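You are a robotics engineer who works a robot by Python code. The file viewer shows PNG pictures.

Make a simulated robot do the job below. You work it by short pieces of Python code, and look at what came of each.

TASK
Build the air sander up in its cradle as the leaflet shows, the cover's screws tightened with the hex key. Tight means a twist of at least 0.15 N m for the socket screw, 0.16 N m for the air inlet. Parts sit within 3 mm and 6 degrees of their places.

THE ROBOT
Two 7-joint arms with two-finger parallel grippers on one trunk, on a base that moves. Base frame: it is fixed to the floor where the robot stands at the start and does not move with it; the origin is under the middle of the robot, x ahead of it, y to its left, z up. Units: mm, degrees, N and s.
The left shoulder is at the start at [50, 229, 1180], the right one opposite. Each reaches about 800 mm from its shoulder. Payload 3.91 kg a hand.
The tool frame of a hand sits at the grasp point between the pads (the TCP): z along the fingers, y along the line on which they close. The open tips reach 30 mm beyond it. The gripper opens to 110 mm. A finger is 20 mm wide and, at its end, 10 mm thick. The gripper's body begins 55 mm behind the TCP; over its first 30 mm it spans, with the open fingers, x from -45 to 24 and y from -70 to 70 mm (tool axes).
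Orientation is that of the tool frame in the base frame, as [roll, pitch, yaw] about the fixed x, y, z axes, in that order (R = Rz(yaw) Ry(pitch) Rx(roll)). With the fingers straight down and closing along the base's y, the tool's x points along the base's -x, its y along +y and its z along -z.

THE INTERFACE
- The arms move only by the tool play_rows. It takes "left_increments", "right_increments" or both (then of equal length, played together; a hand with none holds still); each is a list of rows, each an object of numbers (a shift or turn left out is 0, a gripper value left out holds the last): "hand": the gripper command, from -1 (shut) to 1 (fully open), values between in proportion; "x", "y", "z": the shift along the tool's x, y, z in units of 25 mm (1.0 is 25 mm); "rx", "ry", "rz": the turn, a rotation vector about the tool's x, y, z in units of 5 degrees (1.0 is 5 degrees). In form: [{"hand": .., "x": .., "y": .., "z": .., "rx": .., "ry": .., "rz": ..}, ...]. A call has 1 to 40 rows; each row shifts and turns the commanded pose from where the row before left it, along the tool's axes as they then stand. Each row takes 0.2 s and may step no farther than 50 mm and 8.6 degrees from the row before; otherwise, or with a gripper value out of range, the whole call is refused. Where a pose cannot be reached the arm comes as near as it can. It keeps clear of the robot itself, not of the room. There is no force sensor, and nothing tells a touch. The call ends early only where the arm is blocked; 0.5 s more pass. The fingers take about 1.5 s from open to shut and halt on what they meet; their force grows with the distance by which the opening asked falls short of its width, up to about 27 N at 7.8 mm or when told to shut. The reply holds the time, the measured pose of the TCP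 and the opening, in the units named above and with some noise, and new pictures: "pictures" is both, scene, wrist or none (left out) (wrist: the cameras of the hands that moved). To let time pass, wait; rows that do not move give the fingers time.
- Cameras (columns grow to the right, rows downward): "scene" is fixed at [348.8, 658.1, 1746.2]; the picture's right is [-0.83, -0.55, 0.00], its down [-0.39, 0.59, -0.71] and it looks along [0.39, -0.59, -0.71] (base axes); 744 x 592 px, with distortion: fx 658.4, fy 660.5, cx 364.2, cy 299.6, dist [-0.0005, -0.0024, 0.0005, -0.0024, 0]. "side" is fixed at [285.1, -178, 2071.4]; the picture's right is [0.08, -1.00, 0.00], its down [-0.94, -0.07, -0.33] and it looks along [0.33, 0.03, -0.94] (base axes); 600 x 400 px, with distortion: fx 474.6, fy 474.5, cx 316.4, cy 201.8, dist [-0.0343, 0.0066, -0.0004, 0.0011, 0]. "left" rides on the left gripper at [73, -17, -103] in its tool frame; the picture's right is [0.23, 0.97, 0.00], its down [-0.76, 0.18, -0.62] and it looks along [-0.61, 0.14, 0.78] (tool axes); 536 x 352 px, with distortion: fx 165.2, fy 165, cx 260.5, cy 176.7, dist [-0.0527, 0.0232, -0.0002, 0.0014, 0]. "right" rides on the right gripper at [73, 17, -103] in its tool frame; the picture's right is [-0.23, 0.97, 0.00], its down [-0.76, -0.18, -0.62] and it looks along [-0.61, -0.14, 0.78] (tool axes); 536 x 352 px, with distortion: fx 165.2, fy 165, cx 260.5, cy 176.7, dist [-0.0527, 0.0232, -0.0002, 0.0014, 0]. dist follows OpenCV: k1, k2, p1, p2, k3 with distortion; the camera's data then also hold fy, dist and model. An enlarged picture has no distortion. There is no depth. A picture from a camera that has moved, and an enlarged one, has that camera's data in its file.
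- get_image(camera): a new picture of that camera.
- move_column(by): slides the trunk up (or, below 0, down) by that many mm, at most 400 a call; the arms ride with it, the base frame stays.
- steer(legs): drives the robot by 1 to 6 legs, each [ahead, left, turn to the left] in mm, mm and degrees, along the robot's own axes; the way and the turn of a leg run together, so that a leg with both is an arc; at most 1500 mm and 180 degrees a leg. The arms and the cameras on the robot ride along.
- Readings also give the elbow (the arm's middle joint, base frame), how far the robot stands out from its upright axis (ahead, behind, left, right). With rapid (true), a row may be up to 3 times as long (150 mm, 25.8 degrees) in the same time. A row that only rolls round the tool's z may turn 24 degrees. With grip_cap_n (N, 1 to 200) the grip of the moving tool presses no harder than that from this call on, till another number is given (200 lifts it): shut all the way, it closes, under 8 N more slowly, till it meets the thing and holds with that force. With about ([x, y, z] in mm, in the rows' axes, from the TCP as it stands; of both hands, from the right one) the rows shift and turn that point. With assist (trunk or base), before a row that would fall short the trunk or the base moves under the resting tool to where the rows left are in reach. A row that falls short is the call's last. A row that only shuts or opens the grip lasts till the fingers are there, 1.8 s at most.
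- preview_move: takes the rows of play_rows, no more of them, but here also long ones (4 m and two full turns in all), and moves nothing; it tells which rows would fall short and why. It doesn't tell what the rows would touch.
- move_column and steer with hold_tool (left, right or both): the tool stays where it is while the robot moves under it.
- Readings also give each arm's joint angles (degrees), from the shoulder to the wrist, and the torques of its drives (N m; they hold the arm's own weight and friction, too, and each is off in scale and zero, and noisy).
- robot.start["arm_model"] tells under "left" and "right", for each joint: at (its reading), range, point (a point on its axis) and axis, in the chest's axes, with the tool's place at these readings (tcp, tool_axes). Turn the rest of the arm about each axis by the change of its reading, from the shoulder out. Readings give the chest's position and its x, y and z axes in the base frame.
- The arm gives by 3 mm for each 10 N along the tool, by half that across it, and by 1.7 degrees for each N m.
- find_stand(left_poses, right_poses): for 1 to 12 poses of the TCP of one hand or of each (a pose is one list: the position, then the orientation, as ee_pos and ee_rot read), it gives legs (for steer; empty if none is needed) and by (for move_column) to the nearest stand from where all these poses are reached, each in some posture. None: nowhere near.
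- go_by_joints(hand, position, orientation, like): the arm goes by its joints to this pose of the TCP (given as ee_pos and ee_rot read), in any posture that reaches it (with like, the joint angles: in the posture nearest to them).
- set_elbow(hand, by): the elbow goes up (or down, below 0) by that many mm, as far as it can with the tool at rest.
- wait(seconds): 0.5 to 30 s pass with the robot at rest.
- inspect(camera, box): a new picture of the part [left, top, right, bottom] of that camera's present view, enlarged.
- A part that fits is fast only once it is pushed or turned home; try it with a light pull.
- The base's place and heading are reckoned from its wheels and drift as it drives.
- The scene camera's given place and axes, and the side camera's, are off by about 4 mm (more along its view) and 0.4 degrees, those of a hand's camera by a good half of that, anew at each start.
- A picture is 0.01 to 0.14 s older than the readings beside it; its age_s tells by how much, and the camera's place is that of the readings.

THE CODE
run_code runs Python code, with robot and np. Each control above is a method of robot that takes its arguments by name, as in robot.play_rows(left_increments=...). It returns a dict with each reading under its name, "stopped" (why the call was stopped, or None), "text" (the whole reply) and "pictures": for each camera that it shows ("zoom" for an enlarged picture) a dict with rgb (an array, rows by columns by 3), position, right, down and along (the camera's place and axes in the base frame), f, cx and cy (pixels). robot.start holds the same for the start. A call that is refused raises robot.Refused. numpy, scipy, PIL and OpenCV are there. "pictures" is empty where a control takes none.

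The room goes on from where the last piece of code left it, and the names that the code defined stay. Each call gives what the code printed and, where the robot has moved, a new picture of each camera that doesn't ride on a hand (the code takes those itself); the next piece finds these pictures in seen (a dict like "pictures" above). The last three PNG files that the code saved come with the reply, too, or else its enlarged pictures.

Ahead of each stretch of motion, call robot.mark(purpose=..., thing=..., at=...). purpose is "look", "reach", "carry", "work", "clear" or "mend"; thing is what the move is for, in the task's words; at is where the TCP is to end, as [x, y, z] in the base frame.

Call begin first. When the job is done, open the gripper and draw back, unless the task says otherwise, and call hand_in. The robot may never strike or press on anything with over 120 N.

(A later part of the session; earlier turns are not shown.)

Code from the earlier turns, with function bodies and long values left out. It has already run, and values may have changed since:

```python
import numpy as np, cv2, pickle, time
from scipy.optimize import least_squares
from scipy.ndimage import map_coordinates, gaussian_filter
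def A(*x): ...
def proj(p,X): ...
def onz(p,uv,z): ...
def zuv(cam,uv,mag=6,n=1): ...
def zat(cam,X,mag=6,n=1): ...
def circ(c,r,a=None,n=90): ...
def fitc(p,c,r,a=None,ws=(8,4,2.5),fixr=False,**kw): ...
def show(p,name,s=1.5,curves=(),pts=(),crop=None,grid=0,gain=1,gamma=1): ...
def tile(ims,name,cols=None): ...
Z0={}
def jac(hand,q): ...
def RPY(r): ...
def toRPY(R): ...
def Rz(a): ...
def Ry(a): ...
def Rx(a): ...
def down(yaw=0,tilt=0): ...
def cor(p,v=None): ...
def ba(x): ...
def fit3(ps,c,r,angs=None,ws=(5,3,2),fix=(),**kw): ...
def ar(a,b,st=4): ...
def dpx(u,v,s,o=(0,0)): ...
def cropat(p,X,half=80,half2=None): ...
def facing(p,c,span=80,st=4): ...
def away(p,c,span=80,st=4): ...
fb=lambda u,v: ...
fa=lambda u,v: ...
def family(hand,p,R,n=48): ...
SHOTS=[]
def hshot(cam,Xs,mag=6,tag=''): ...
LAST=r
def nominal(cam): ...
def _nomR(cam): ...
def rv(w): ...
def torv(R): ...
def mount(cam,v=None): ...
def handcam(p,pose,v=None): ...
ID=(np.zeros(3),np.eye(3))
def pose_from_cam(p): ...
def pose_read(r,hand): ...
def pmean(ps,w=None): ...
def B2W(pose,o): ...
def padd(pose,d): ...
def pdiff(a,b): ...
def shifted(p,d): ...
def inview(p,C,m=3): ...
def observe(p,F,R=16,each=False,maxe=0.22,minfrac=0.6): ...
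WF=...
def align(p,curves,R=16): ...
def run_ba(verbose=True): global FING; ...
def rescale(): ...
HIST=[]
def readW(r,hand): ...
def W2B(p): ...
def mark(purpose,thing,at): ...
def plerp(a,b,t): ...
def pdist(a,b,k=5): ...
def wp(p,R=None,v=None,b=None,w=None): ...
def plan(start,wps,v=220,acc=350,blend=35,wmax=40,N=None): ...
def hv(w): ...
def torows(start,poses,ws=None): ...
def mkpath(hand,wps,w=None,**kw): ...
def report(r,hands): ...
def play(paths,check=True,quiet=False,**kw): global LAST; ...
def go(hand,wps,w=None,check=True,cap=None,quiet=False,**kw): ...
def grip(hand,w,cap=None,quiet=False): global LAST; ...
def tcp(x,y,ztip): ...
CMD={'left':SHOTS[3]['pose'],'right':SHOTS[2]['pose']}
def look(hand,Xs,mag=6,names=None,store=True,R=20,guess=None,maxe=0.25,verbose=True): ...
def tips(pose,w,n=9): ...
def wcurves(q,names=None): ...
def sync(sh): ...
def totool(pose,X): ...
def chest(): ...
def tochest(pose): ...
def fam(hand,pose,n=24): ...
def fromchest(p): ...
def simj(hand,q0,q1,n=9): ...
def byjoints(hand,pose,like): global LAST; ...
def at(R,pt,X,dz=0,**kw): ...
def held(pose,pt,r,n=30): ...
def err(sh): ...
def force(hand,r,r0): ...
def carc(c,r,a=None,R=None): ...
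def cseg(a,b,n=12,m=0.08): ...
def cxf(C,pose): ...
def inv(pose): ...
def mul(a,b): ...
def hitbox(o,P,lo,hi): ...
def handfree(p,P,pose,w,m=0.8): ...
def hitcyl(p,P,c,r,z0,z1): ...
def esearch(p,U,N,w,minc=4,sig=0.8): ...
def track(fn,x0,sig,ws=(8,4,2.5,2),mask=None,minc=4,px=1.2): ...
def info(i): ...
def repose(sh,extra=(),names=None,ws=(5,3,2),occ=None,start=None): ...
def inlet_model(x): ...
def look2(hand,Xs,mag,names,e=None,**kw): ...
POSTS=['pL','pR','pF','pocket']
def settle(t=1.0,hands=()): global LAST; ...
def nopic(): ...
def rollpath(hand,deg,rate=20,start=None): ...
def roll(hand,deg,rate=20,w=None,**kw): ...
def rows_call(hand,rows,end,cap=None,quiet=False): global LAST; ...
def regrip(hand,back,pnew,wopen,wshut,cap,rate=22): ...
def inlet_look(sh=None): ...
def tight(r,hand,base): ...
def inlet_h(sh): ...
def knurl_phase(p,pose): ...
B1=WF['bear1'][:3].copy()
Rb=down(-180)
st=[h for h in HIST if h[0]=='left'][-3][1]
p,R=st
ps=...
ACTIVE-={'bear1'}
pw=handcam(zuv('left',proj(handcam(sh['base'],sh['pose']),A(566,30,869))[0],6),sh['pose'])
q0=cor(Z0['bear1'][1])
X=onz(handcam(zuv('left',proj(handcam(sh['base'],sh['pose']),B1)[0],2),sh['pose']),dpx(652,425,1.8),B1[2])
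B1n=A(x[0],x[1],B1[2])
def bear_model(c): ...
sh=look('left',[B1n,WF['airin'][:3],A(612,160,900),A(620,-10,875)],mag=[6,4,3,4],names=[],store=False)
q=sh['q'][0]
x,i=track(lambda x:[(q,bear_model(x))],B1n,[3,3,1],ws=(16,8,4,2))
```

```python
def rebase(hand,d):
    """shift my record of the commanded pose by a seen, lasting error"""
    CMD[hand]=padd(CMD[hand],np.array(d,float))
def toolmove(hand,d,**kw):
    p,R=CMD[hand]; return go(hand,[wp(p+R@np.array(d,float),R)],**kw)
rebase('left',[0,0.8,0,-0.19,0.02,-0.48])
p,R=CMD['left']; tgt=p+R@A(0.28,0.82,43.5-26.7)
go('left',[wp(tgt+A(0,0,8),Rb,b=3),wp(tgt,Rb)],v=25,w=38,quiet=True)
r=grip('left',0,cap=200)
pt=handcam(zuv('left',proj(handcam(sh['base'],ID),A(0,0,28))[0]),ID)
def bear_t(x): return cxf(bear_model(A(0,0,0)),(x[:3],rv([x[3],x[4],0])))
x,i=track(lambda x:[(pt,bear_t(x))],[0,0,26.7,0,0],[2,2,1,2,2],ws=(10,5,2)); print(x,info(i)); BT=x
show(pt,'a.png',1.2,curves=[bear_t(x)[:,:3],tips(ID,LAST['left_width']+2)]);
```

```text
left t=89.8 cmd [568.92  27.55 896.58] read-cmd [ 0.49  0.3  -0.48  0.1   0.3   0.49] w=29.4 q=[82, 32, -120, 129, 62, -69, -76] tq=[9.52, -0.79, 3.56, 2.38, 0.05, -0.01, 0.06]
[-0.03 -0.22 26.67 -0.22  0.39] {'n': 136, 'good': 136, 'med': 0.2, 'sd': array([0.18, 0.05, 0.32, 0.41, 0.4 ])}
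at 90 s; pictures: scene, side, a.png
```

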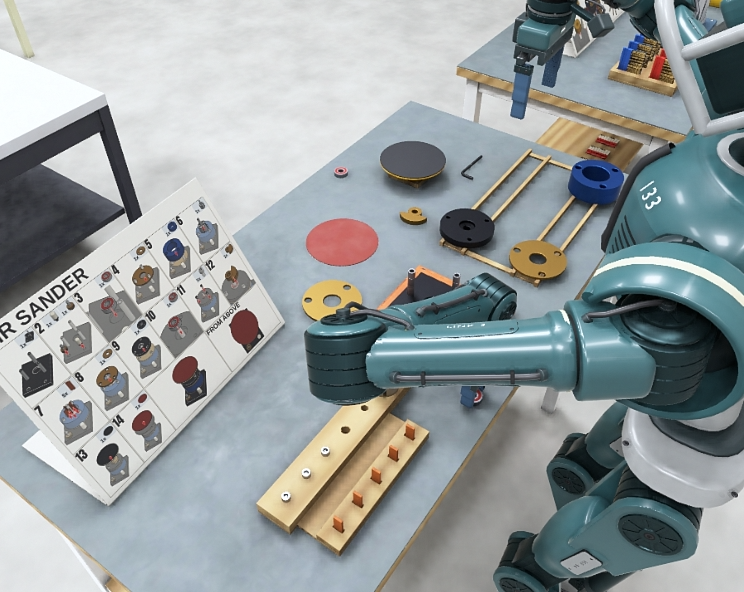

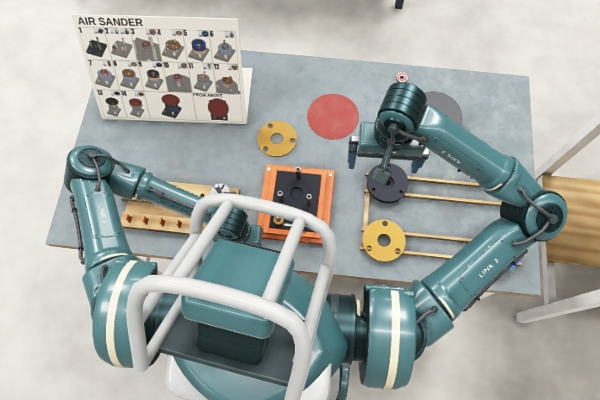

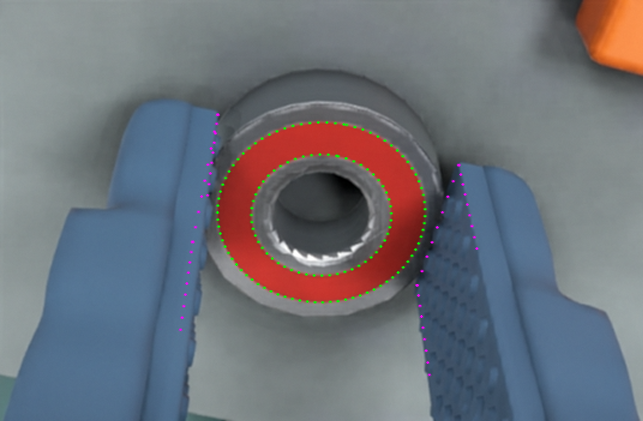

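```python
rebase('left',[0,0,0,0.14,-0.05,0.38])
C0=WF['pocket'][:3].copy()
# base plate outline from the first fixed pictures
a,b=[cor(p) for p in Z0['postR']]
def base_edges(x):
    R=Rz(x[2]); c=A(C0[0]+x[0],C0[1]+x[1],C0[2]); P=[c+R@A(u,v,0) for u,v in ((x[3],x[5]),(x[3],-x[5]),(-x[4],-x[5]),(-x[4],x[5]))]
    return np.vstack([cseg(P[i],P[(i+1)%4],30,.03) for i in range(4)])
x,i=track(lambda x:[(p,base_edges(x)) for p in (a,b)],[0,0,-1.6,60,100,60],[.01,.3,.3,1,1,1],ws=(4,2,2)); print(x,info(i)); BASEX=x; BASE=base_edges(x)
BB=A(BT[0],BT[1],BT[2]+10)
mark('carry','bearing',tcp(C0[0],C0[1],C0[2]))
go('left',[wp(CMD['left'][0]+A(0,0,105),Rb,v=130,b=50),at(Rb,BB,C0,95,b=40),at(Rb,BB,C0,30,v=80,b=5),at(Rb,BB,C0,7,v=25)],v=160,acc=200,quiet=True)
settle(0.5,['left'])
sh=look('left',[C0+A(0,0,12),WF['pF'][:3],WF['pL'][:3],WF['pR'][:3],C0+A(55,55,0),C0+A(55,-55,0)],mag=[6,5,5,5,3,3],names=POSTS[:3])
repose(sh,names=POSTS[:3],extra=[BASE])
pt=handcam(sh['ps'][0],ID); x,i=track(lambda x:[(pt,bear_t(x))],BT,[2,2,1,2,2],ws=(10,5,2)); print(x,info(i)); BT=x
print('bearing bottom',sh['pose'][0]+sh['pose'][1]@(BT[:3]+rv([BT[3],BT[4],0])@A(0,0,10))-C0)
tile([show(q,None,1,curves=[wcurves(q),BASE[:,:3],cxf(bear_t(BT),sh['pose'])[:,:3]],gamma=.7) for q in sh['q']],'a.png',3)
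```

```text
[ 0.    0.23 -1.62 60.03 99.92 60.15] {'n': 139, 'good': 134, 'med': 0.17, 'sd': array([0.01, 0.07, 0.07, 0.08, 0.09, 0.07])}
 left t=94.6 cmd [719.09 -94.74 934.95] read-cmd [-0.26 -0.25 -1.05  0.1   0.1  -0.11] w=29.4 q=[84, 10, -107, 89, 84, -72, -99] tq=[13.9, -0.69, 5.32, 0.87, 0.03, -0.01, 0.06]
 look left {'pF': [0.1, 0.1]} 
  seen-read [ 0.8   0.25 -0.3  -0.    0.01  0.  ] seen-cmd [ 0.33  0.96 -0.61  0.06  0.16 -0.09]
 repose [0.19 0.05 0.6  0.01 0.07 0.16] {'n': 161, 'good': 150, 'med': 0.26, 'sd': array([0.04, 0.05, 0.15, 0.05, 0.05, 0.06])} 
  seen-cmd [ 0.53  1.   -0.02  0.07  0.24  0.07]
[-0.09 -0.19 26.8  -0.15  0.51] {'n': 136, 'good': 136, 'med': 0.09, 'sd': array([0.17, 0.05, 0.31, 0.39, 0.38])}
bearing bottom [0.4  0.99 6.86]
at 95 s; pictures: scene, side, a.png
```

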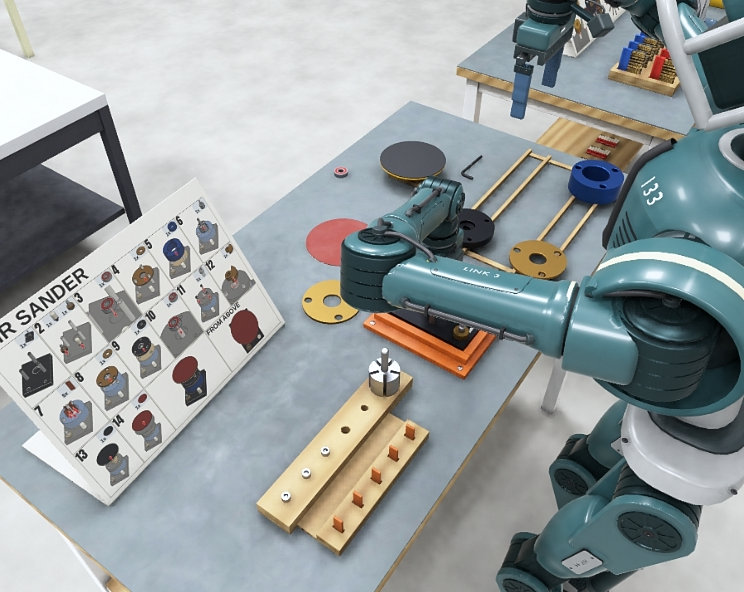

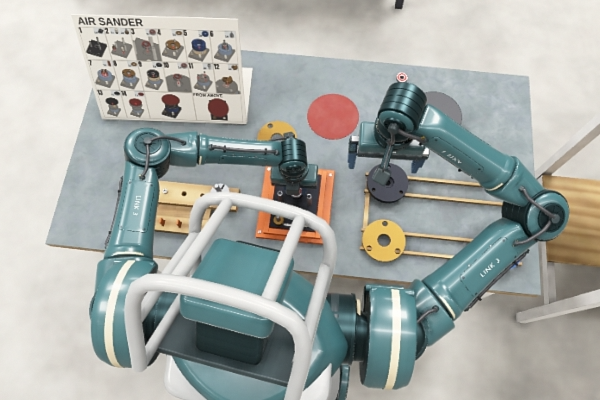

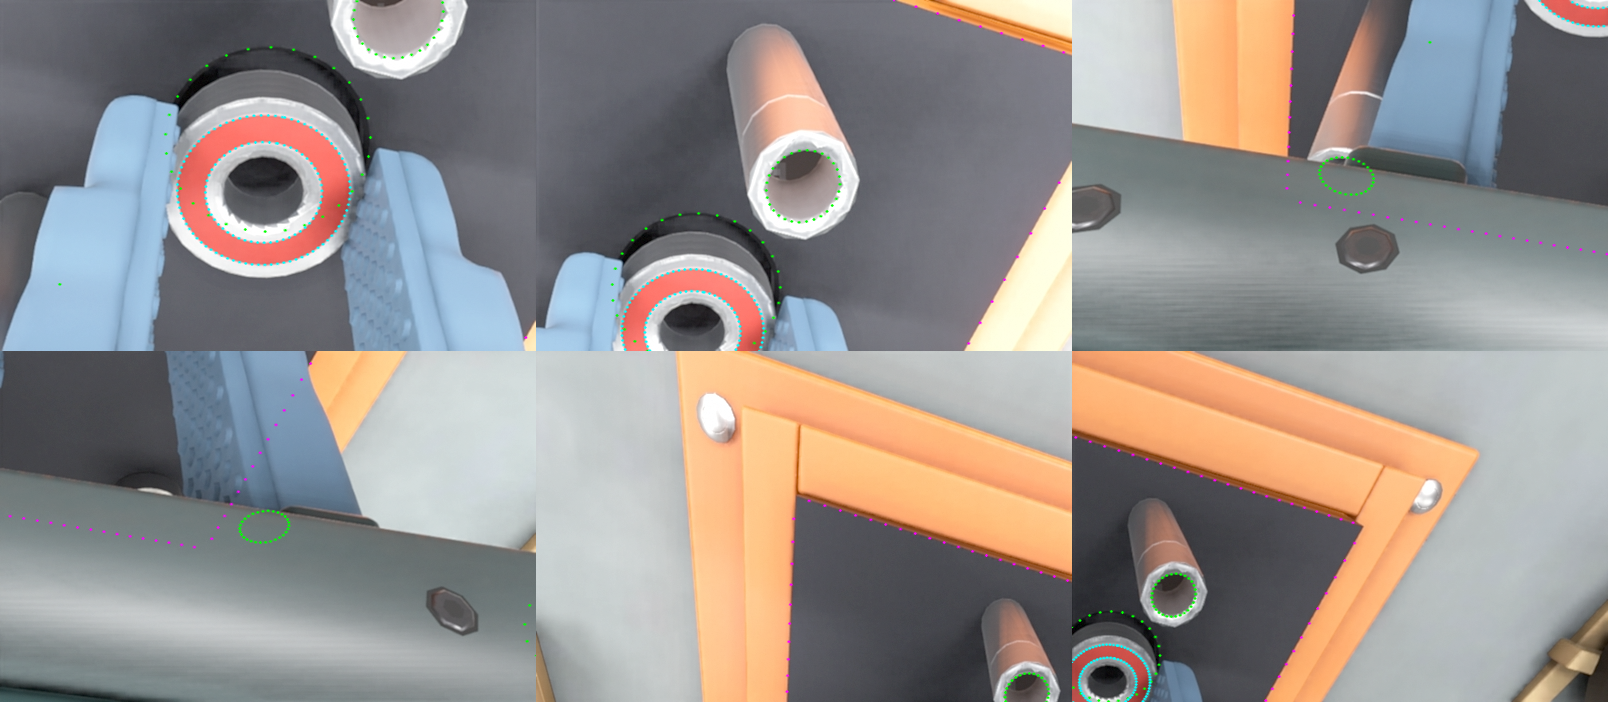

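```python
def shift(hand,dxy,dz1,dz2,v=12,**kw):
    """correct sideways while sinking by dz1, then sink on to dz2 (both from the present command)"""
    p,R=CMD[hand]; return go(hand,[wp(p+A(dxy[0],dxy[1],-dz1),R,b=1),wp(p+A(dxy[0],dxy[1],-dz2),R)],v=v,**kw)
def dmove(hand,d,v=12,**kw):
    p,R=CMD[hand]; return go(hand,[wp(p+np.array(d,float),R)],v=v,**kw)
def bear_look(hand,C,names,extra,Xs,mags):
    global BT,sh
    sh=look(hand,Xs,mag=mags,names=names,verbose=False); repose(sh,names=names,extra=extra)
    pt=handcam(sh['ps'][0],ID); x,i=track(lambda x:[(pt,bear_t(x))],BT,[2,2,1,2,2],ws=(10,5,2)); print(x,info(i)); BT=x
    d=sh['pose'][0]+sh['pose'][1]@(BT[:3]+rv([BT[3],BT[4],0])@A(0,0,10))-C; print('bearing bottom',d)
    show(sh['q'][0],'a.png',1,curves=[circ(C,17.29,n=40),cxf(bear_t(BT),sh['pose'])[:,:3]],gamma=.7); return d
r0=LAST
r=shift('left',(-0.4,-1.0),3,10.5); print('F',force('left',r,r0))
LK=([C0+A(0,0,8),WF['pF'][:3],C0+A(55,55,0),C0+A(55,-55,0)],[6,5,3,3])
d=bear_look('left',C0,['pF'],[BASE],*LK)
```

```text
left t=96.0 cmd [718.69 -95.74 924.45] read-cmd [-0.86  0.04  1.25  0.2  -0.   -0.01] w=29.4 q=[83, 9, -108, 88, 84, -71, -99] tq=[12.47, -2.06, 5.32, 1.14, 0.33, 0.27, 0.05]
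F [1.33 1.9  1.86]
 repose [0.21 0.11 0.57 0.03 0.11 0.11] {'n': 143, 'good': 125, 'med': 0.36, 'sd': array([0.05, 0.07, 0.16, 0.05, 0.06, 0.07])} 
  seen-cmd [0.18 0.33 1.22 0.16 0.1  0.04]
[-0.13 -0.19 26.84 -0.16  0.41] {'n': 136, 'good': 136, 'med': 0.09, 'sd': array([0.17, 0.05, 0.31, 0.39, 0.38])}
bearing bottom [-0.32 -0.63 -2.45]
at 96 s; pictures: scene, side, a.png
```

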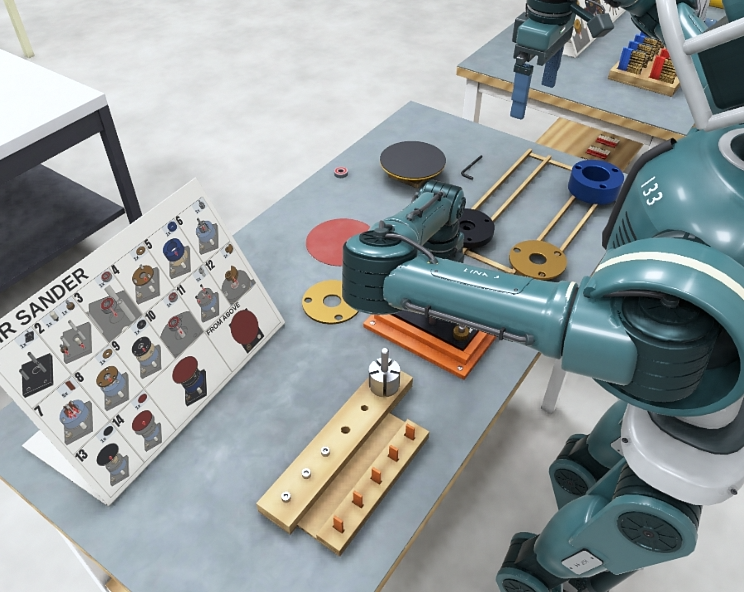

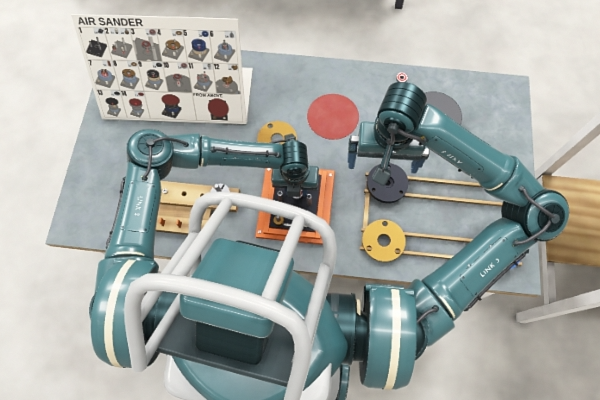

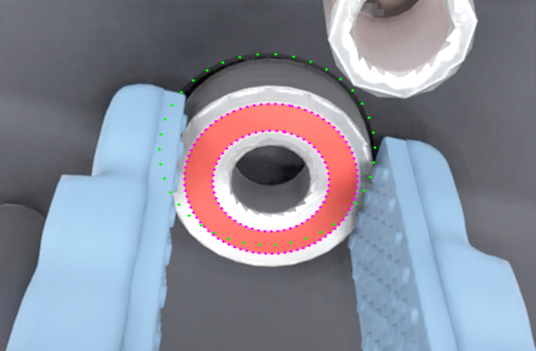

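```python
mark('work','bearing',tcp(C0[0],C0[1],C0[2]))
r=shift('left',(0.25,0.6),0.5,7,v=8); print('F',force('left',r,r0))
d=bear_look('left',C0,['pF'],[BASE],*LK)
```

```text
left t=97.2 cmd [718.94 -95.14 917.45] read-cmd [-1.2  -1.36  5.25  0.2  -0.   -0.11] w=29.4 q=[83, 9, -108, 88, 83, -71, -99] tq=[8.42, -1.96, 2.48, 0.26, -0.15, 0.7, 0.03]
F [-1.36  3.91 14.38]
 repose [ 0.29  0.12  0.8  -0.01  0.12  0.12] {'n': 140, 'good': 118, 'med': 0.37, 'sd': array([0.05, 0.07, 0.16, 0.05, 0.06, 0.07])} 
  seen-cmd [ 0.02 -0.26  5.42  0.15  0.11 -0.06]
[-0.28 -0.23 27.04 -0.18 -0.06] {'n': 136, 'good': 136, 'med': 0.08, 'sd': array([0.17, 0.05, 0.31, 0.4 , 0.39])}
bearing bottom [-0.47 -0.58 -5.45]
at 97 s; pictures: scene, side, a.png
```

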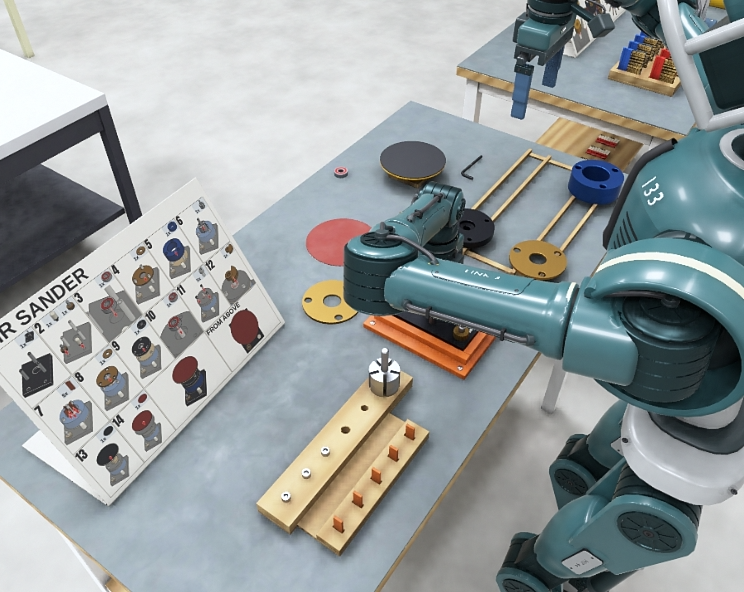

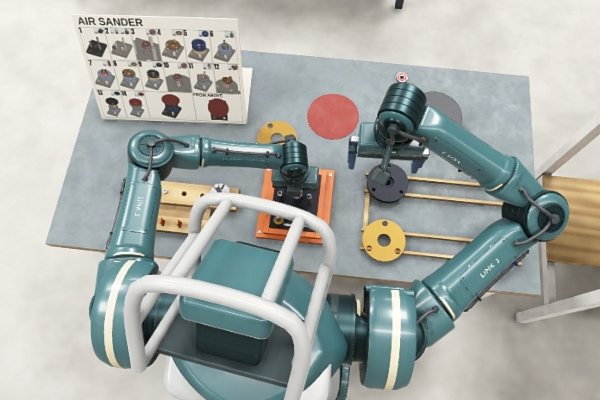

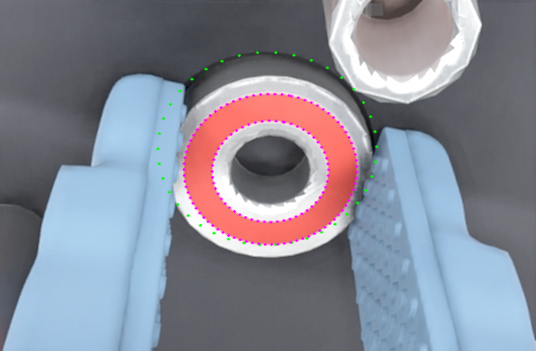

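```python
z0=sh['pose'][0][2]; q0=sh['q'][0]
r=dmove('left',(0,0,-2.5),v=8); print('F',force('left',r,r0))
d=bear_look('left',C0,['pF'],[BASE],*LK); print(sh['pose'][0][2]-z0)
q=sh['q'][0]
x,i=track(lambda x:[(q,carc(C0+A(x[0],x[1],0),17.29,facing(q,C0,55,3)))],[0,0],[1,1],ws=(3,2)); print('pocket rim',x,info(i))
ps=cor(zat('side',C0,6,n=3)); x,i=track(lambda x:[(ps,bear_model(C0+A(x[0],x[1],x[2])))],[0,0,4],[.2,1,2],ws=(5,3,2)); print('side cam',x,info(i))
tile([show(q,None,1.5,curves=[circ(C0,17.29,n=40)],gamma=.6),show(ps,None,3,crop=cropat(ps,C0,90),curves=[circ(C0,17.29,n=40),bear_model(C0+x)[:,:3]],gamma=.6)],'a.png')
```

```text
left t=97.8 cmd [718.94 -95.14 914.95] read-cmd [ 0.5  -1.75  7.15 -0.   -0.1  -0.21] w=29.7 q=[83, 9, -108, 88, 83, -71, -99] tq=[6.36, -0.89, 0.79, 0.52, -0.06, 0.56, 0.11]
F [-0.75  3.04 19.17]
 repose [0.17 0.11 0.73 0.05 0.11 0.11] {'n': 137, 'good': 114, 'med': 0.38, 'sd': array([0.06, 0.08, 0.18, 0.05, 0.06, 0.08])} 
  seen-cmd [ 0.07 -0.24  6.98 -0.    0.02 -0.12]
[-0.39 -0.22 26.22 -0.11 -0.22] {'n': 136, 'good': 136, 'med': 0.09, 'sd': array([0.17, 0.05, 0.31, 0.4 , 0.39])}
bearing bottom [-0.49 -0.66 -5.57]
-0.9309717032136859
pocket rim [0.08 0.27] {'n': 31, 'good': 27, 'med': 0.1, 'sd': array([0.05, 0.09])}
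side cam [-0.03 -0.95  2.56] {'n': 39, 'good': 29, 'med': 0.32, 'sd': array([0.19, 0.15, 0.68])}
at 98 s; pictures: scene, side, a.png
```

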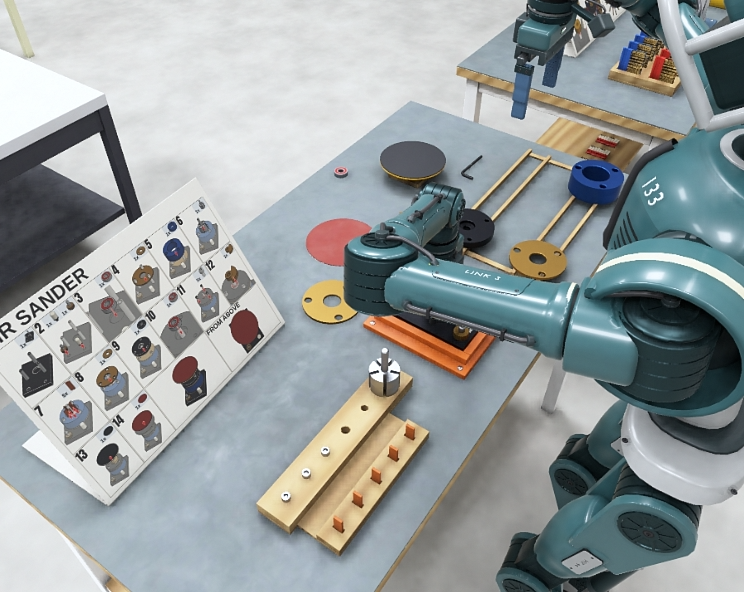

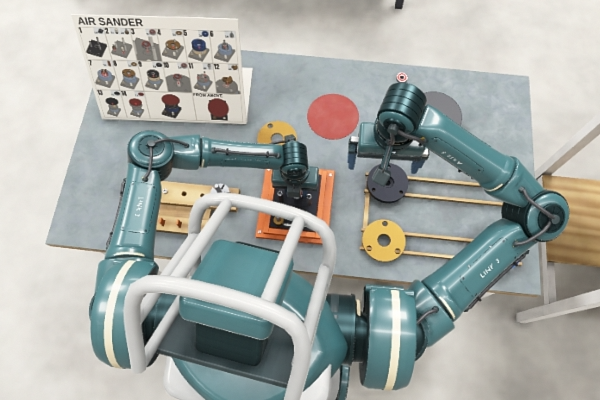

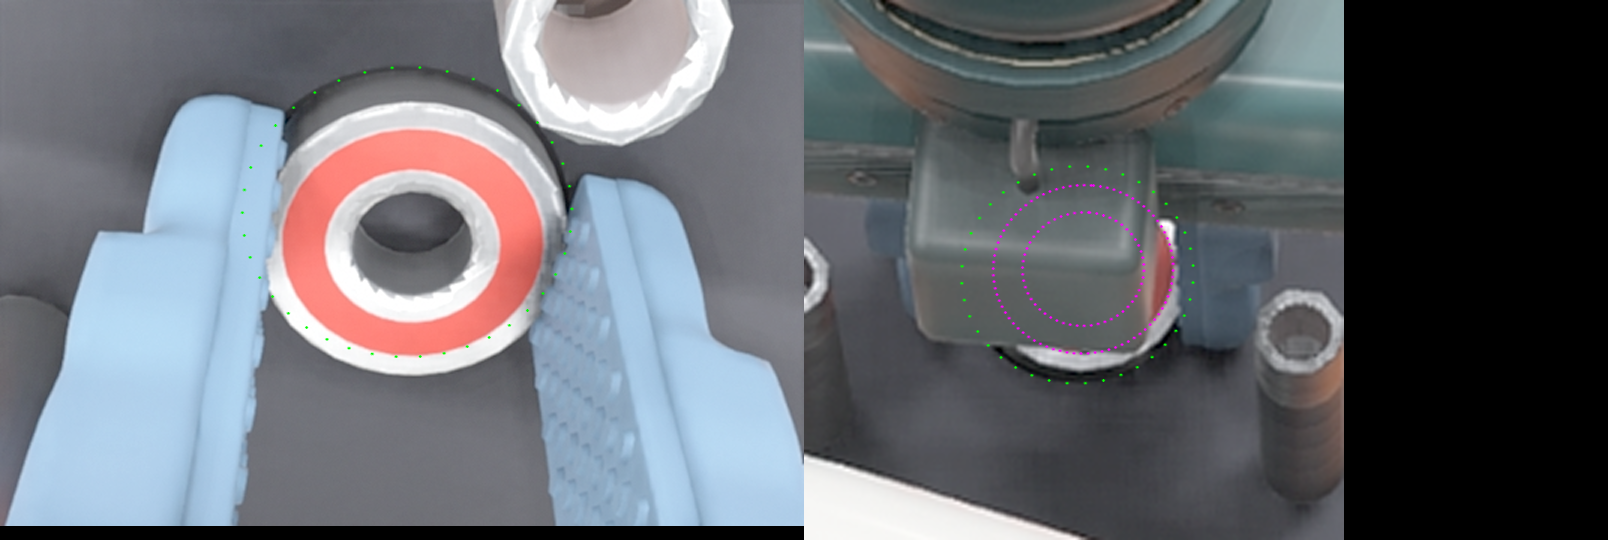

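```python
r=dmove('left',(0,0.3,8.5),v=10); print('F',force('left',r,r0))
d=bear_look('left',C0,['pF'],[BASE],*LK)
```

```text
left t=99.1 cmd [718.94 -94.84 923.45] read-cmd [ 0.19 -0.25  0.65  0.    0.2  -0.31] w=29.3 q=[83, 9, -107, 88, 83, -71, -99] tq=[13.55, -1.24, 5.25, 0.52, 0.08, -0.07, 0.04]
F [ 0.2  -0.06  0.35]
 repose [0.12 0.02 0.44 0.   0.07 0.11] {'n': 141, 'good': 115, 'med': 0.38, 'sd': array([0.05, 0.08, 0.17, 0.05, 0.06, 0.08])} 
  seen-cmd [ 0.34  0.86  0.3   0.04  0.22 -0.12]
[-0.37 -0.21 26.16 -0.08 -0.12] {'n': 136, 'good': 136, 'med': 0.09, 'sd': array([0.17, 0.05, 0.31, 0.4 , 0.39])}
bearing bottom [-0.31  0.76 -3.68]
at 99 s; pictures: scene, side, a.png
```

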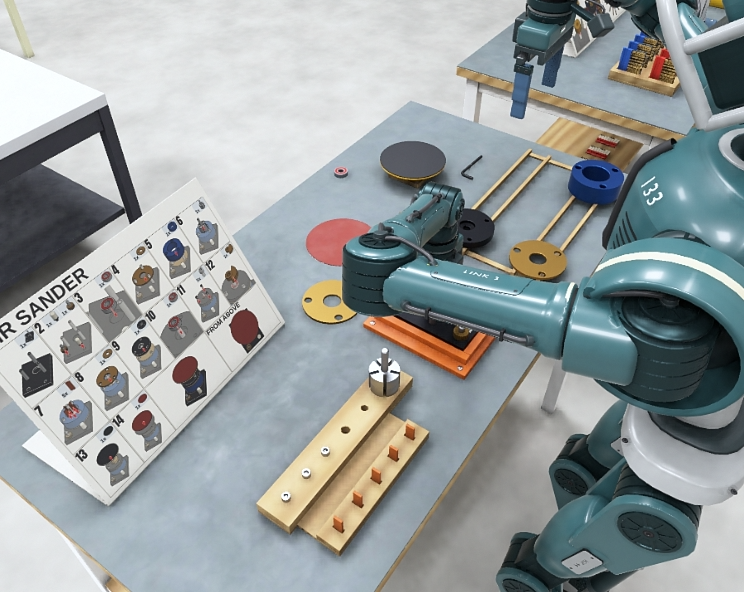

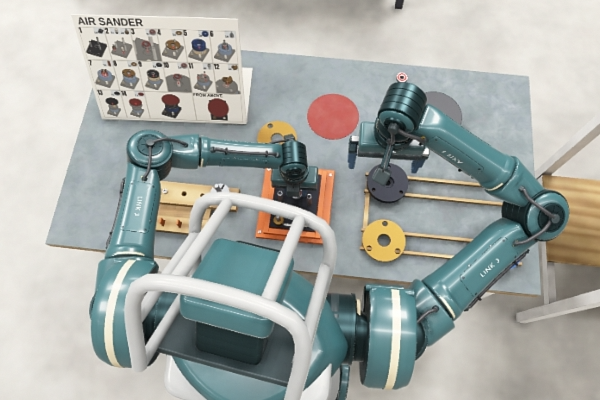

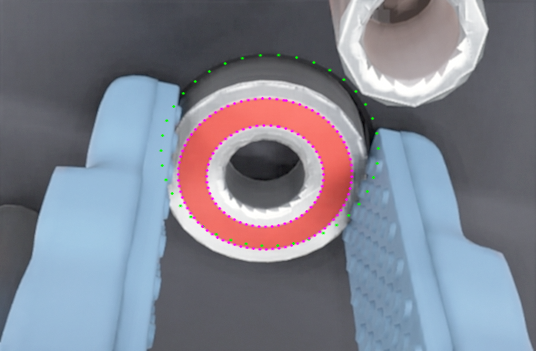

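```python
def wallprof(q,C,r,zs):
    g=q['rgb'].astype(float).mean(2); out=[]
    for z in zs:
        U=proj(q,circ(C-A(0,0,z),r,away(q,C,30,2))); out.append(map_coordinates(g,[U[:,1],U[:,0]],order=1).mean())
    return np.array(out)
zs=np.arange(0,9.1,.5); print(zs)
for s_ in SHOTS[10:17]:
    if len(s_['ps'])>3:
        q=handcam(s_['ps'][3],s_['pose'])
        if inview(q,circ(C0,17)).all(): print(np.round(np.degrees(np.arccos((q['position'][2]-C0[2])/np.linalg.norm(q['position']-C0)))),wallprof(q,C0,16.3,zs).round().astype(int))
for p in Z0['postR']:
    q=cor(p); print(p['cam'],wallprof(q,C0,16.3,zs).round().astype(int))
p=SHOTS[2]['ps'][2]; print(wallprof(handcam(p,SHOTS[2]['pose']),C0,16.3,zs).round().astype(int))
nopic()
```

```text
[0.  0.5 1.  1.5 2.  2.5 3.  3.5 4.  4.5 5.  5.5 6.  6.5 7.  7.5 8.  8.5 9. ]
30.0 [49 49 36 12  5  5  5  5  4  4  4  4  6 19 33 41 46 53 59]
32.0 [51 51 38 10  6  5  5  5  5  4  4  3  6 19 34 42 49 56 62]
32.0 [52 53 41 13  6  6  5  5  5  5  4  3  6 18 33 42 48 55 61]
32.0 [48 49 35  9  5  5  4  4  4  4  3  3  6 18 33 40 46 52 58]
scene [ 89  83  69  51  49  47  48  47  46  45  41  38  40  45  51  61  73  88 110]
side [21 16 10  6  3  2  2  3  2  2  2  4  8 14 21 26 29 31 32]
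[23 19 13  7  3  2  2  2  2  2  2  4  9 15 22 27 30 31 32]
at 99 s; pictures: a.png
```

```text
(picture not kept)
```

```python
mark('carry','bearing',tcp(C0[0],C0[1],C0[2]))
r=shift('left',(0.2,-0.3),0.8,3.2,v=8); print('F',force('left',r,r0))
mark('clear','bearing',tcp(C0[0],C0[1],980))
grip('left',38,quiet=True)
q=handcam(zuv('left',proj(handcam(sh['base'],ID),A(0,0,28))[0]),ID)
sh=look('left',LK[0],mag=LK[1],names=['pF'],verbose=False); repose(sh,names=['pF'],extra=[BASE])
q=sh['q'][0]; x,i=track(lambda x:[(q,bear_model(C0+x))],[0,0,4.4],[1,1,.5],ws=(6,3,2)); print('bearing',x,info(i))
show(q,'a.png',1,curves=[circ(C0,17.29,n=40)],gamma=.7);
```

```text
left t=100.0 cmd [719.14 -95.14 920.25] read-cmd [ 0.69 -0.65  2.05  0.    0.1  -0.31] w=29.3 q=[83, 9, -108, 88, 83, -71, -99] tq=[12.13, -0.13, 4.43, 0.34, -0.03, -0.05, 0.02]
F [-0.43 -0.2   3.71]
 repose [ 0.03 -0.04  0.27 -0.01  0.1   0.12] {'n': 137, 'good': 120, 'med': 0.32, 'sd': array([0.05, 0.07, 0.16, 0.05, 0.06, 0.08])} 
  seen-cmd [ 0.1   0.06  1.79  0.03  0.13 -0.07]
bearing [-0.22  0.18  4.74] {'n': 136, 'good': 136, 'med': 0.09, 'sd': array([0.11, 0.04, 0.18])}
at 101 s; pictures: scene, side, a.png
```

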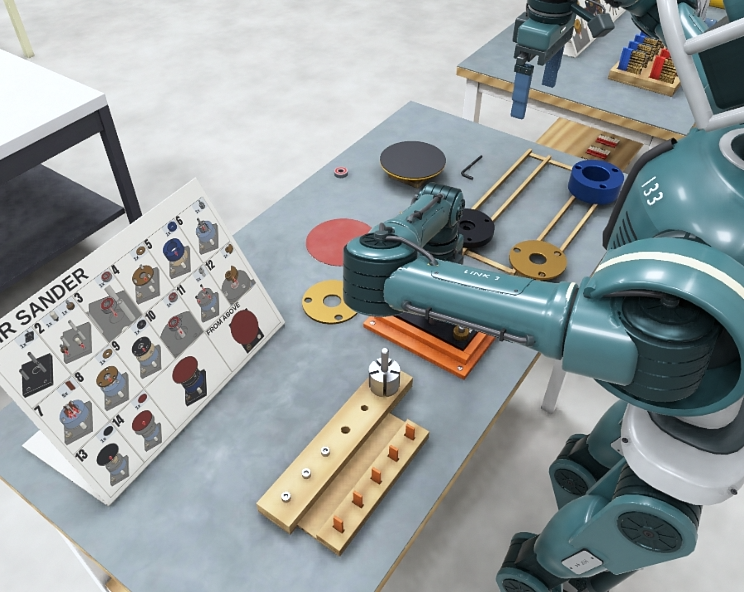

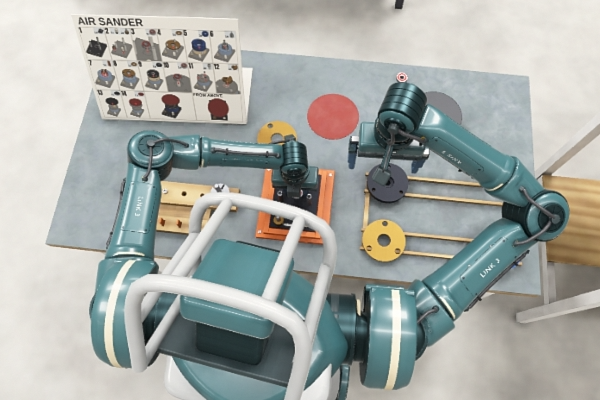

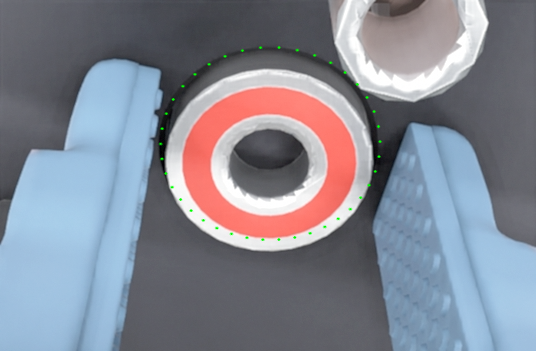

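```python
ACTIVE-={'pocket'}
def ang(v): return np.degrees(np.arctan2(v[1],v[0]))
def ringpose(k):
    Hs=np.array([WF[k+'h%d'%j][:3] for j in range(3)]); c=(WF[k][:3]+(WF[k+'i'][:3] if k!='cyl' else WF[k][:3]))/2
    a=np.array([ang(h-c) for h in Hs])-A(0,125,-125); a=(a-a[0]+180)%360-180+a[0]; return c,a.mean(),np.linalg.norm(Hs-c,axis=1),a
PS=np.array([WF[k][:3] for k in ('pF','pL','pR')])
s=least_squares(lambda x:(circ(A(x[0],x[1],0),x[3],A(0,125,-125)+x[2])[:,:2]-PS[:,:2]).ravel(),[719,-94,-1.5,45]); print(s.x,s.fun,C0)
CC=A(s.x[0],s.x[1],C0[2]); AY=s.x[2]; ZP=PS[:,2].mean()
for k in ('plate2','plate1','cover','cyl'): print(k,ringpose(k))
P2,a2,_,_=ringpose('plate2'); Rp=down(a2-AY); ZT=P2[2]-5
print(a2-AY,ZT)
hov=at(Rp,A(27,0,30),P2,22,v=30)
path=mkpath('left',[wp(CMD['left'][0]+A(0,0,85),Rb,v=100,b=25),at(Rp,A(27,0,30),P2,105,b=40,w=110),at(Rp,A(27,0,30),P2,45,v=80,b=5),hov],v=160,acc=200)
print(robot.preview_move(left_increments=torows(CMD['left'],*path))['text'],len(path[0]))
for x,w in zip(*path): print(x[0],round(toRPY(x[1])[2]),w)
```

```text
[719.23 -94.49  -1.63  45.01] [ 0.01  0.   -0.   -0.01 -0.01  0.01] [719.06 -94.52 891.28]
plate2 (array([889.95, -22.57, 864.25]), np.float64(-93.69416000869006), array([44.97, 44.98, 44.97]), array([-93.72, -93.69, -93.67]))
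plate1 (array([ 612.42, -331.39,  876.28]), np.float64(-1.5833190182734374), array([45.01, 44.95, 44.88]), array([-1.53, -1.65, -1.57]))
cover (array([ 772.03, -335.95,  885.99]), np.float64(-1.7006209267191659), array([45.41, 44.94, 44.91]), array([-1.83, -1.71, -1.57]))
cyl (array([ 603.89, -620.97,  911.08]), np.float64(-1.689926637825088), array([45.06, 44.93, 44.99]), array([-1.85, -1.55, -1.67]))
-92.068966419109 859.2512015218023
every row is in reach 25
[719.14 -95.14 924.05] 0 None
[719.14 -95.14 935.06] 0 None
[719.14 -95.14 952.95] 0 None
[719.14 -95.14 972.19] 0 None
[719.85 -94.95 992.16] 0 None
[ 727.49  -92.9  1004.88] 4 110
[ 739.69  -89.63 1004.52] 11 110
[ 754.16  -85.74 1004.01] 18 110
[ 769.02  -81.75 1003.49] 26 110
[ 783.88  -77.76 1002.96] 34 110
[ 798.74  -73.77 1002.44] 41 110
[ 813.6   -69.79 1001.91] 49 110
[ 828.47  -65.8  1001.39] 57 110
[ 843.33  -61.81 1000.86] 64 110
[ 858.18  -57.82 1000.34] 72 110
[871.86 -54.15 999.86] 79 110
[882.83 -51.2  997.66] 85 110
[888.39 -49.71 981.48] 88 None
[888.97 -49.55 964.83] 88 None
[888.97 -49.55 949.49] 88 None
[888.97 -49.55 937.87] 88 None
[888.97 -49.55 931.31] 88 None
[888.97 -49.55 925.54] 88 None
[888.97 -49.55 919.77] 88 None
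[888.97 -49.55 916.25] 88 None
at 101 s; pictures: scene, side
```

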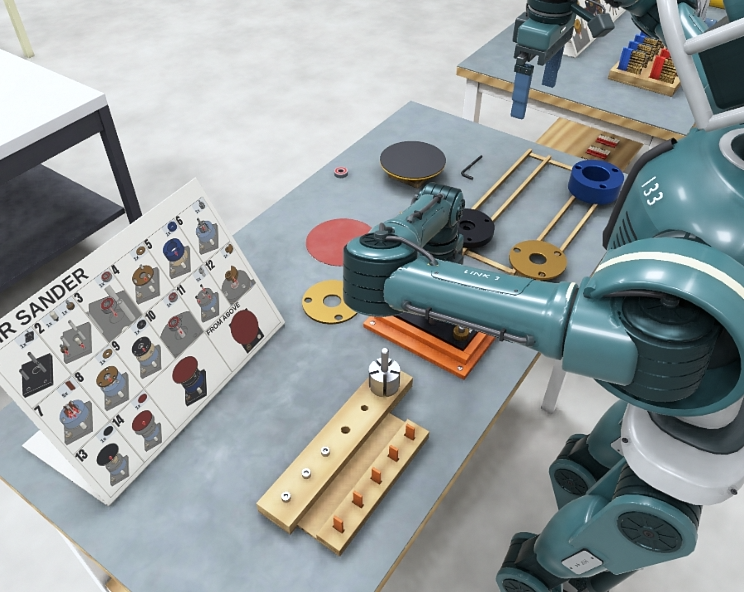

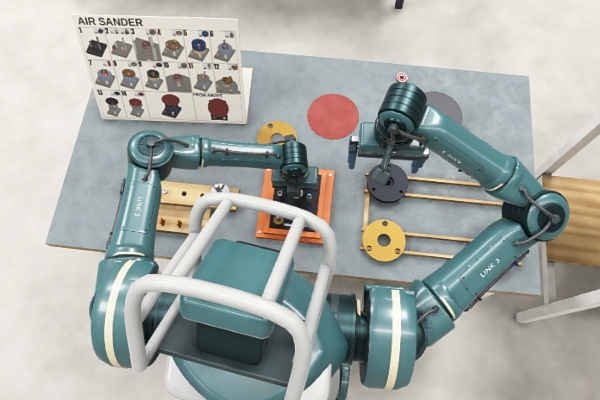

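```python
mark('reach','brass end plate',tcp(P2[0],P2[1]-17,ZT+.7))
play({'left':path},quiet=True); settle(0.5,['left'])
def ring_curves(kind,top=0):
    rin,rh,ecc={'plate':(17.45,7.6,0),'cover':(17.2,5.2,0),'cyl':(30.6,7.85,4.0)}[kind]
    return np.vstack([carc(A(0,0,0),55.9,ar(0,359,2)),carc(A(ecc,0,0),rin)]+[carc(c,rh) for c in circ(A(0,0,0),45,[0,125,-125])])
def ring_at(kind,x): return cxf(ring_curves(kind),(np.array(x[:3]),rv([x[4],x[5],0])@Rz(x[3])))
RN=lambda k:[k,k+'i',k+'h0',k+'h1',k+'h2']
sh=look('left',[P2,P2+A(-35,30,0),P2+A(40,22,0),P2+A(-3,-45,0)],mag=[3,5,5,6],names=RN('plate2')); repose(sh,names=RN('plate2'))
print('plate in tool',totool(sh['pose'],P2))
tile([show(q,None,1.2,curves=[wcurves(q),tips(sh['pose'],LAST['left_width']+2)]) for q in sh['q'][:2]],'a.png')
print(LAST['text'].split('trunk')[1])
```

```text
left t=106.4 cmd [888.97 -49.55 916.25] read-cmd [-0.76 -0.88 -0.55  0.1   0.1  -0.04] w=109.5 q=[79, -4, -104, 34, 95, -73, -54] tq=[16.79, -0.73, 2.38, -0.22, 0.04, -0.04, 0.08]
 look left {'plate2': [0.1, 0.2], 'plate2i': [0.1, 2.1], 'plate2h0': [-0.3, -0.6], 'plate2h1': [-0.1, -0.4], 'plate2h2': [0.2, -0.0]} 
  seen-read [ 1.24 -0.26 -0.18  0.01 -0.01 -0.09] seen-cmd [ 0.16 -1.   -0.21  0.07  0.08 -0.17]
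 repose [-0.03 -0.05  0.12  0.06  0.    0.01] {'n': 620, 'good': 537, 'med': 0.33, 'sd': array([0.08, 0.07, 0.06, 0.07, 0.08, 0.04])} 
  seen-cmd [ 0.13 -1.05 -0.09  0.13  0.08 -0.16]
plate in tool [27.93 -0.17 51.97]
 travel left (down, up): [-476.0, 27.0]
robot x, y, heading: [293.5, -81.2, -0.2]
stands out: [659.0, 295.0, 295.0, 519.0]
chest position: [296.6, -79.7, 1254.8]
chest axes: [[1.0, -0.003, 0.0], [0.003, 1.0, 0.0], [0.0, 0.0, 1.0]]
at 106 s; pictures: scene, side, a.png
```

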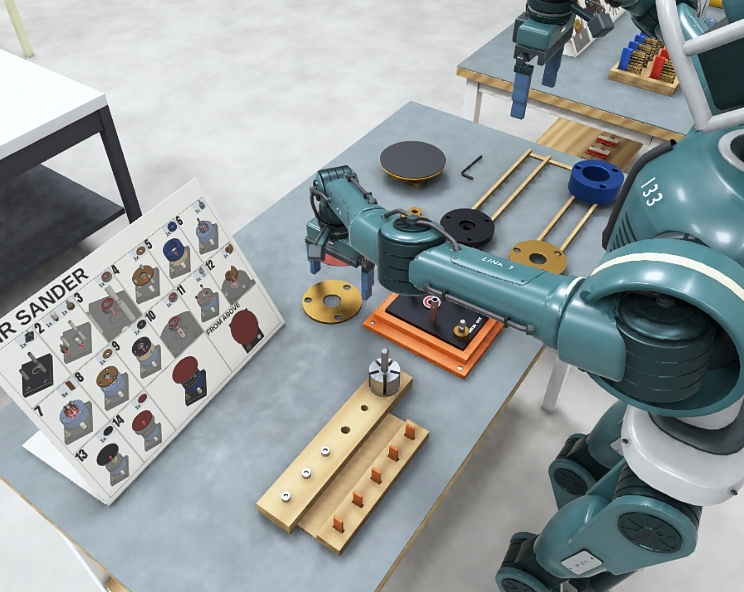

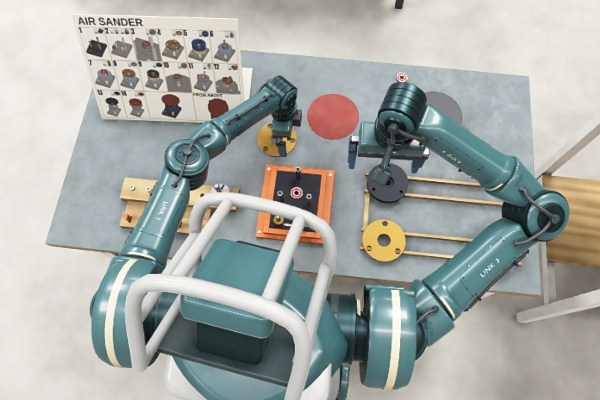

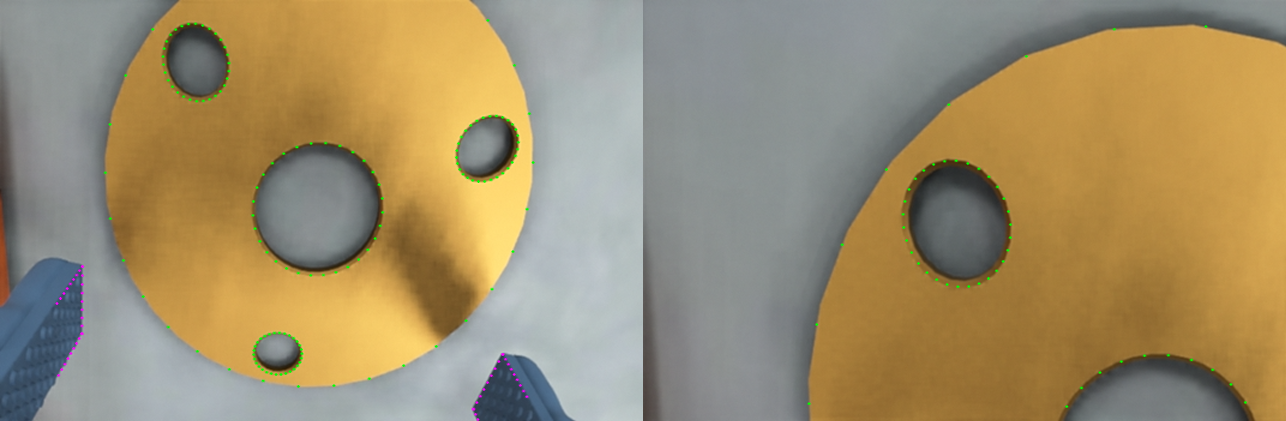

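```python
p,R=CMD['left']; Ra=sh['pose'][1]
a_=p+Ra@A(0,-0.17,51.97-25.8); b_=a_+Ra@A(27.9-16,0,0); b_[2]=a_[2]
go('left',[wp(a_,R,b=2,v=30),wp(b_,R,v=15)],quiet=True)
r0=settle(0.5,['left'])
def ring_in_hand(hand,kind,x0,ws=(12,6,3,2),name='a.png',w=None):
    base=robot.get_image(camera=hand)['pictures'][hand]; base['cam']=hand; w=LAST[hand+'_width']
    c=np.array(x0[:3]); ps=[handcam(zuv(hand,proj(handcam(base,ID),c+A(*d))[0],m),ID) for d,m in (((0,0,0),2.5),((25,30,0),4),((25,-30,0),4),((-35,0,0),4))]
    x,i=track(lambda x:[(p,ring_at(kind,x)) for p in ps],x0,[5,5,3,3,3,3],ws=ws,mask=lambda p,C:handfree(p,C,ID,w))
    print('in hand',x,info(i)); 
    if name: show(ps[0],name,1.5,curves=[ring_at(kind,x)[:,:3],tips(ID,w+2)])
    return x
r=grip('left',0)
PT=ring_in_hand('left','plate',[16,0,25.8,181.6,0,0])
```

```text
left t=109.0 cmd [889.23 -37.6  890.08] read-cmd [ 0.23 -2.54  0.42  0.    0.1  -0.04] w=109.9 q=[76, -4, -104, 31, 94, -71, -56] tq=[16.12, -0.87, 1.92, -0.96, -0.18, -0.13, 0.05]
 left t=109.7 cmd [889.23 -37.6  890.08] read-cmd [ 0.23 -2.54  0.42  0.    0.1  -0.04] w=109.3 q=[76, -4, -104, 31, 94, -71, -56] tq=[16.26, -1.06, 1.94, -0.3, -0.08, -0.05, 0.08]
in hand [ 20.1   -0.14  25.89 181.62  -0.18  -0.09] {'n': 810, 'good': 798, 'med': 0.27, 'sd': array([0.02, 0.02, 0.05, 0.04, 0.08, 0.07])}
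at 110 s; pictures: scene, side, a.png
```

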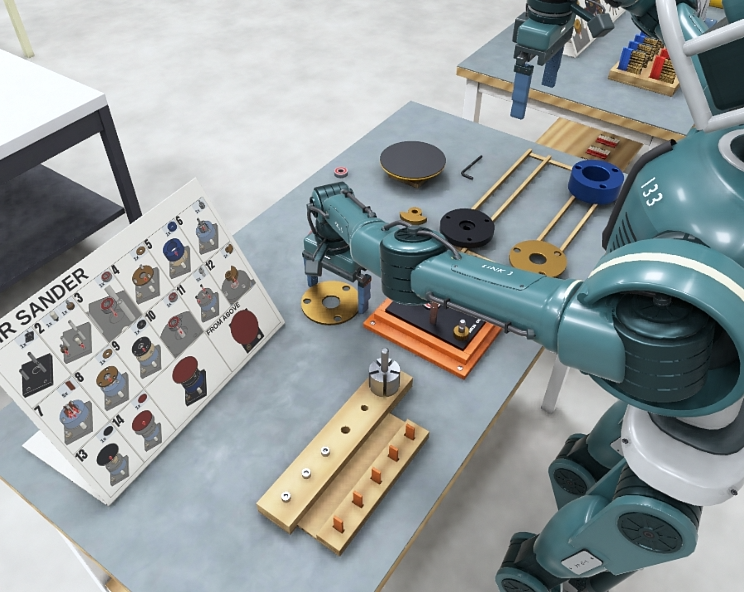

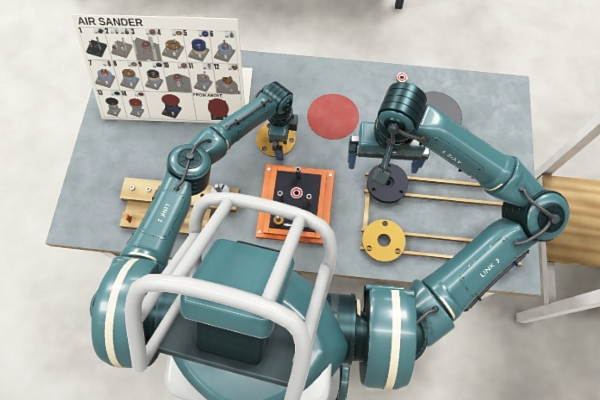

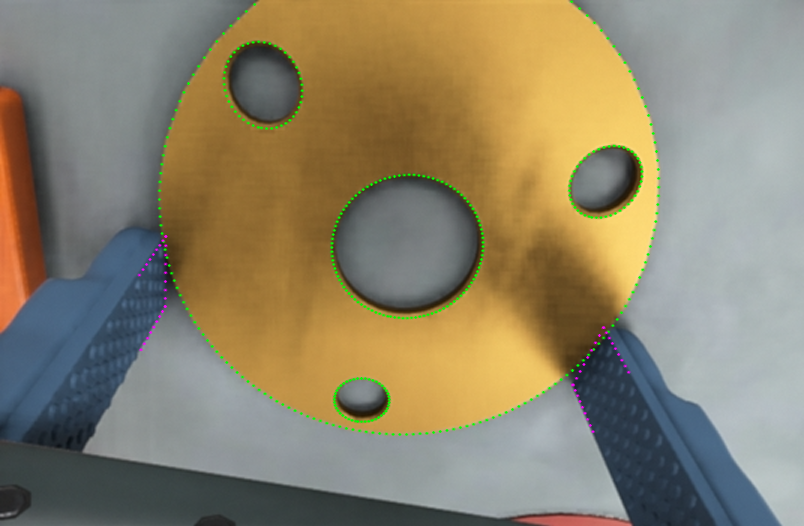

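```python
ACTIVE-=set(RN('plate2'))
mark('carry','brass end plate',tcp(CC[0]+20,CC[1],CC[2]+1))
r=dmove('left',(0,0,7),v=15); print('F',force('left',r,r0))
PT=ring_in_hand('left','plate',PT)
```

```text
left t=110.9 cmd [889.23 -37.6  897.08] read-cmd [ 0.92 -0.93 -0.48  0.    0.   -0.14] w=108.6 q=[77, -3, -104, 33, 94, -72, -56] tq=[18.37, -0.96, 2.44, -0.07, -0.09, 0.03, 0.1]
F [-0.23  0.86 -3.45]
in hand [ 21.95  -0.21  27.19 183.12  -0.45  -4.98] {'n': 858, 'good': 851, 'med': 0.34, 'sd': array([0.02, 0.02, 0.05, 0.04, 0.09, 0.08])}
at 111 s; pictures: scene, side, a.png
```

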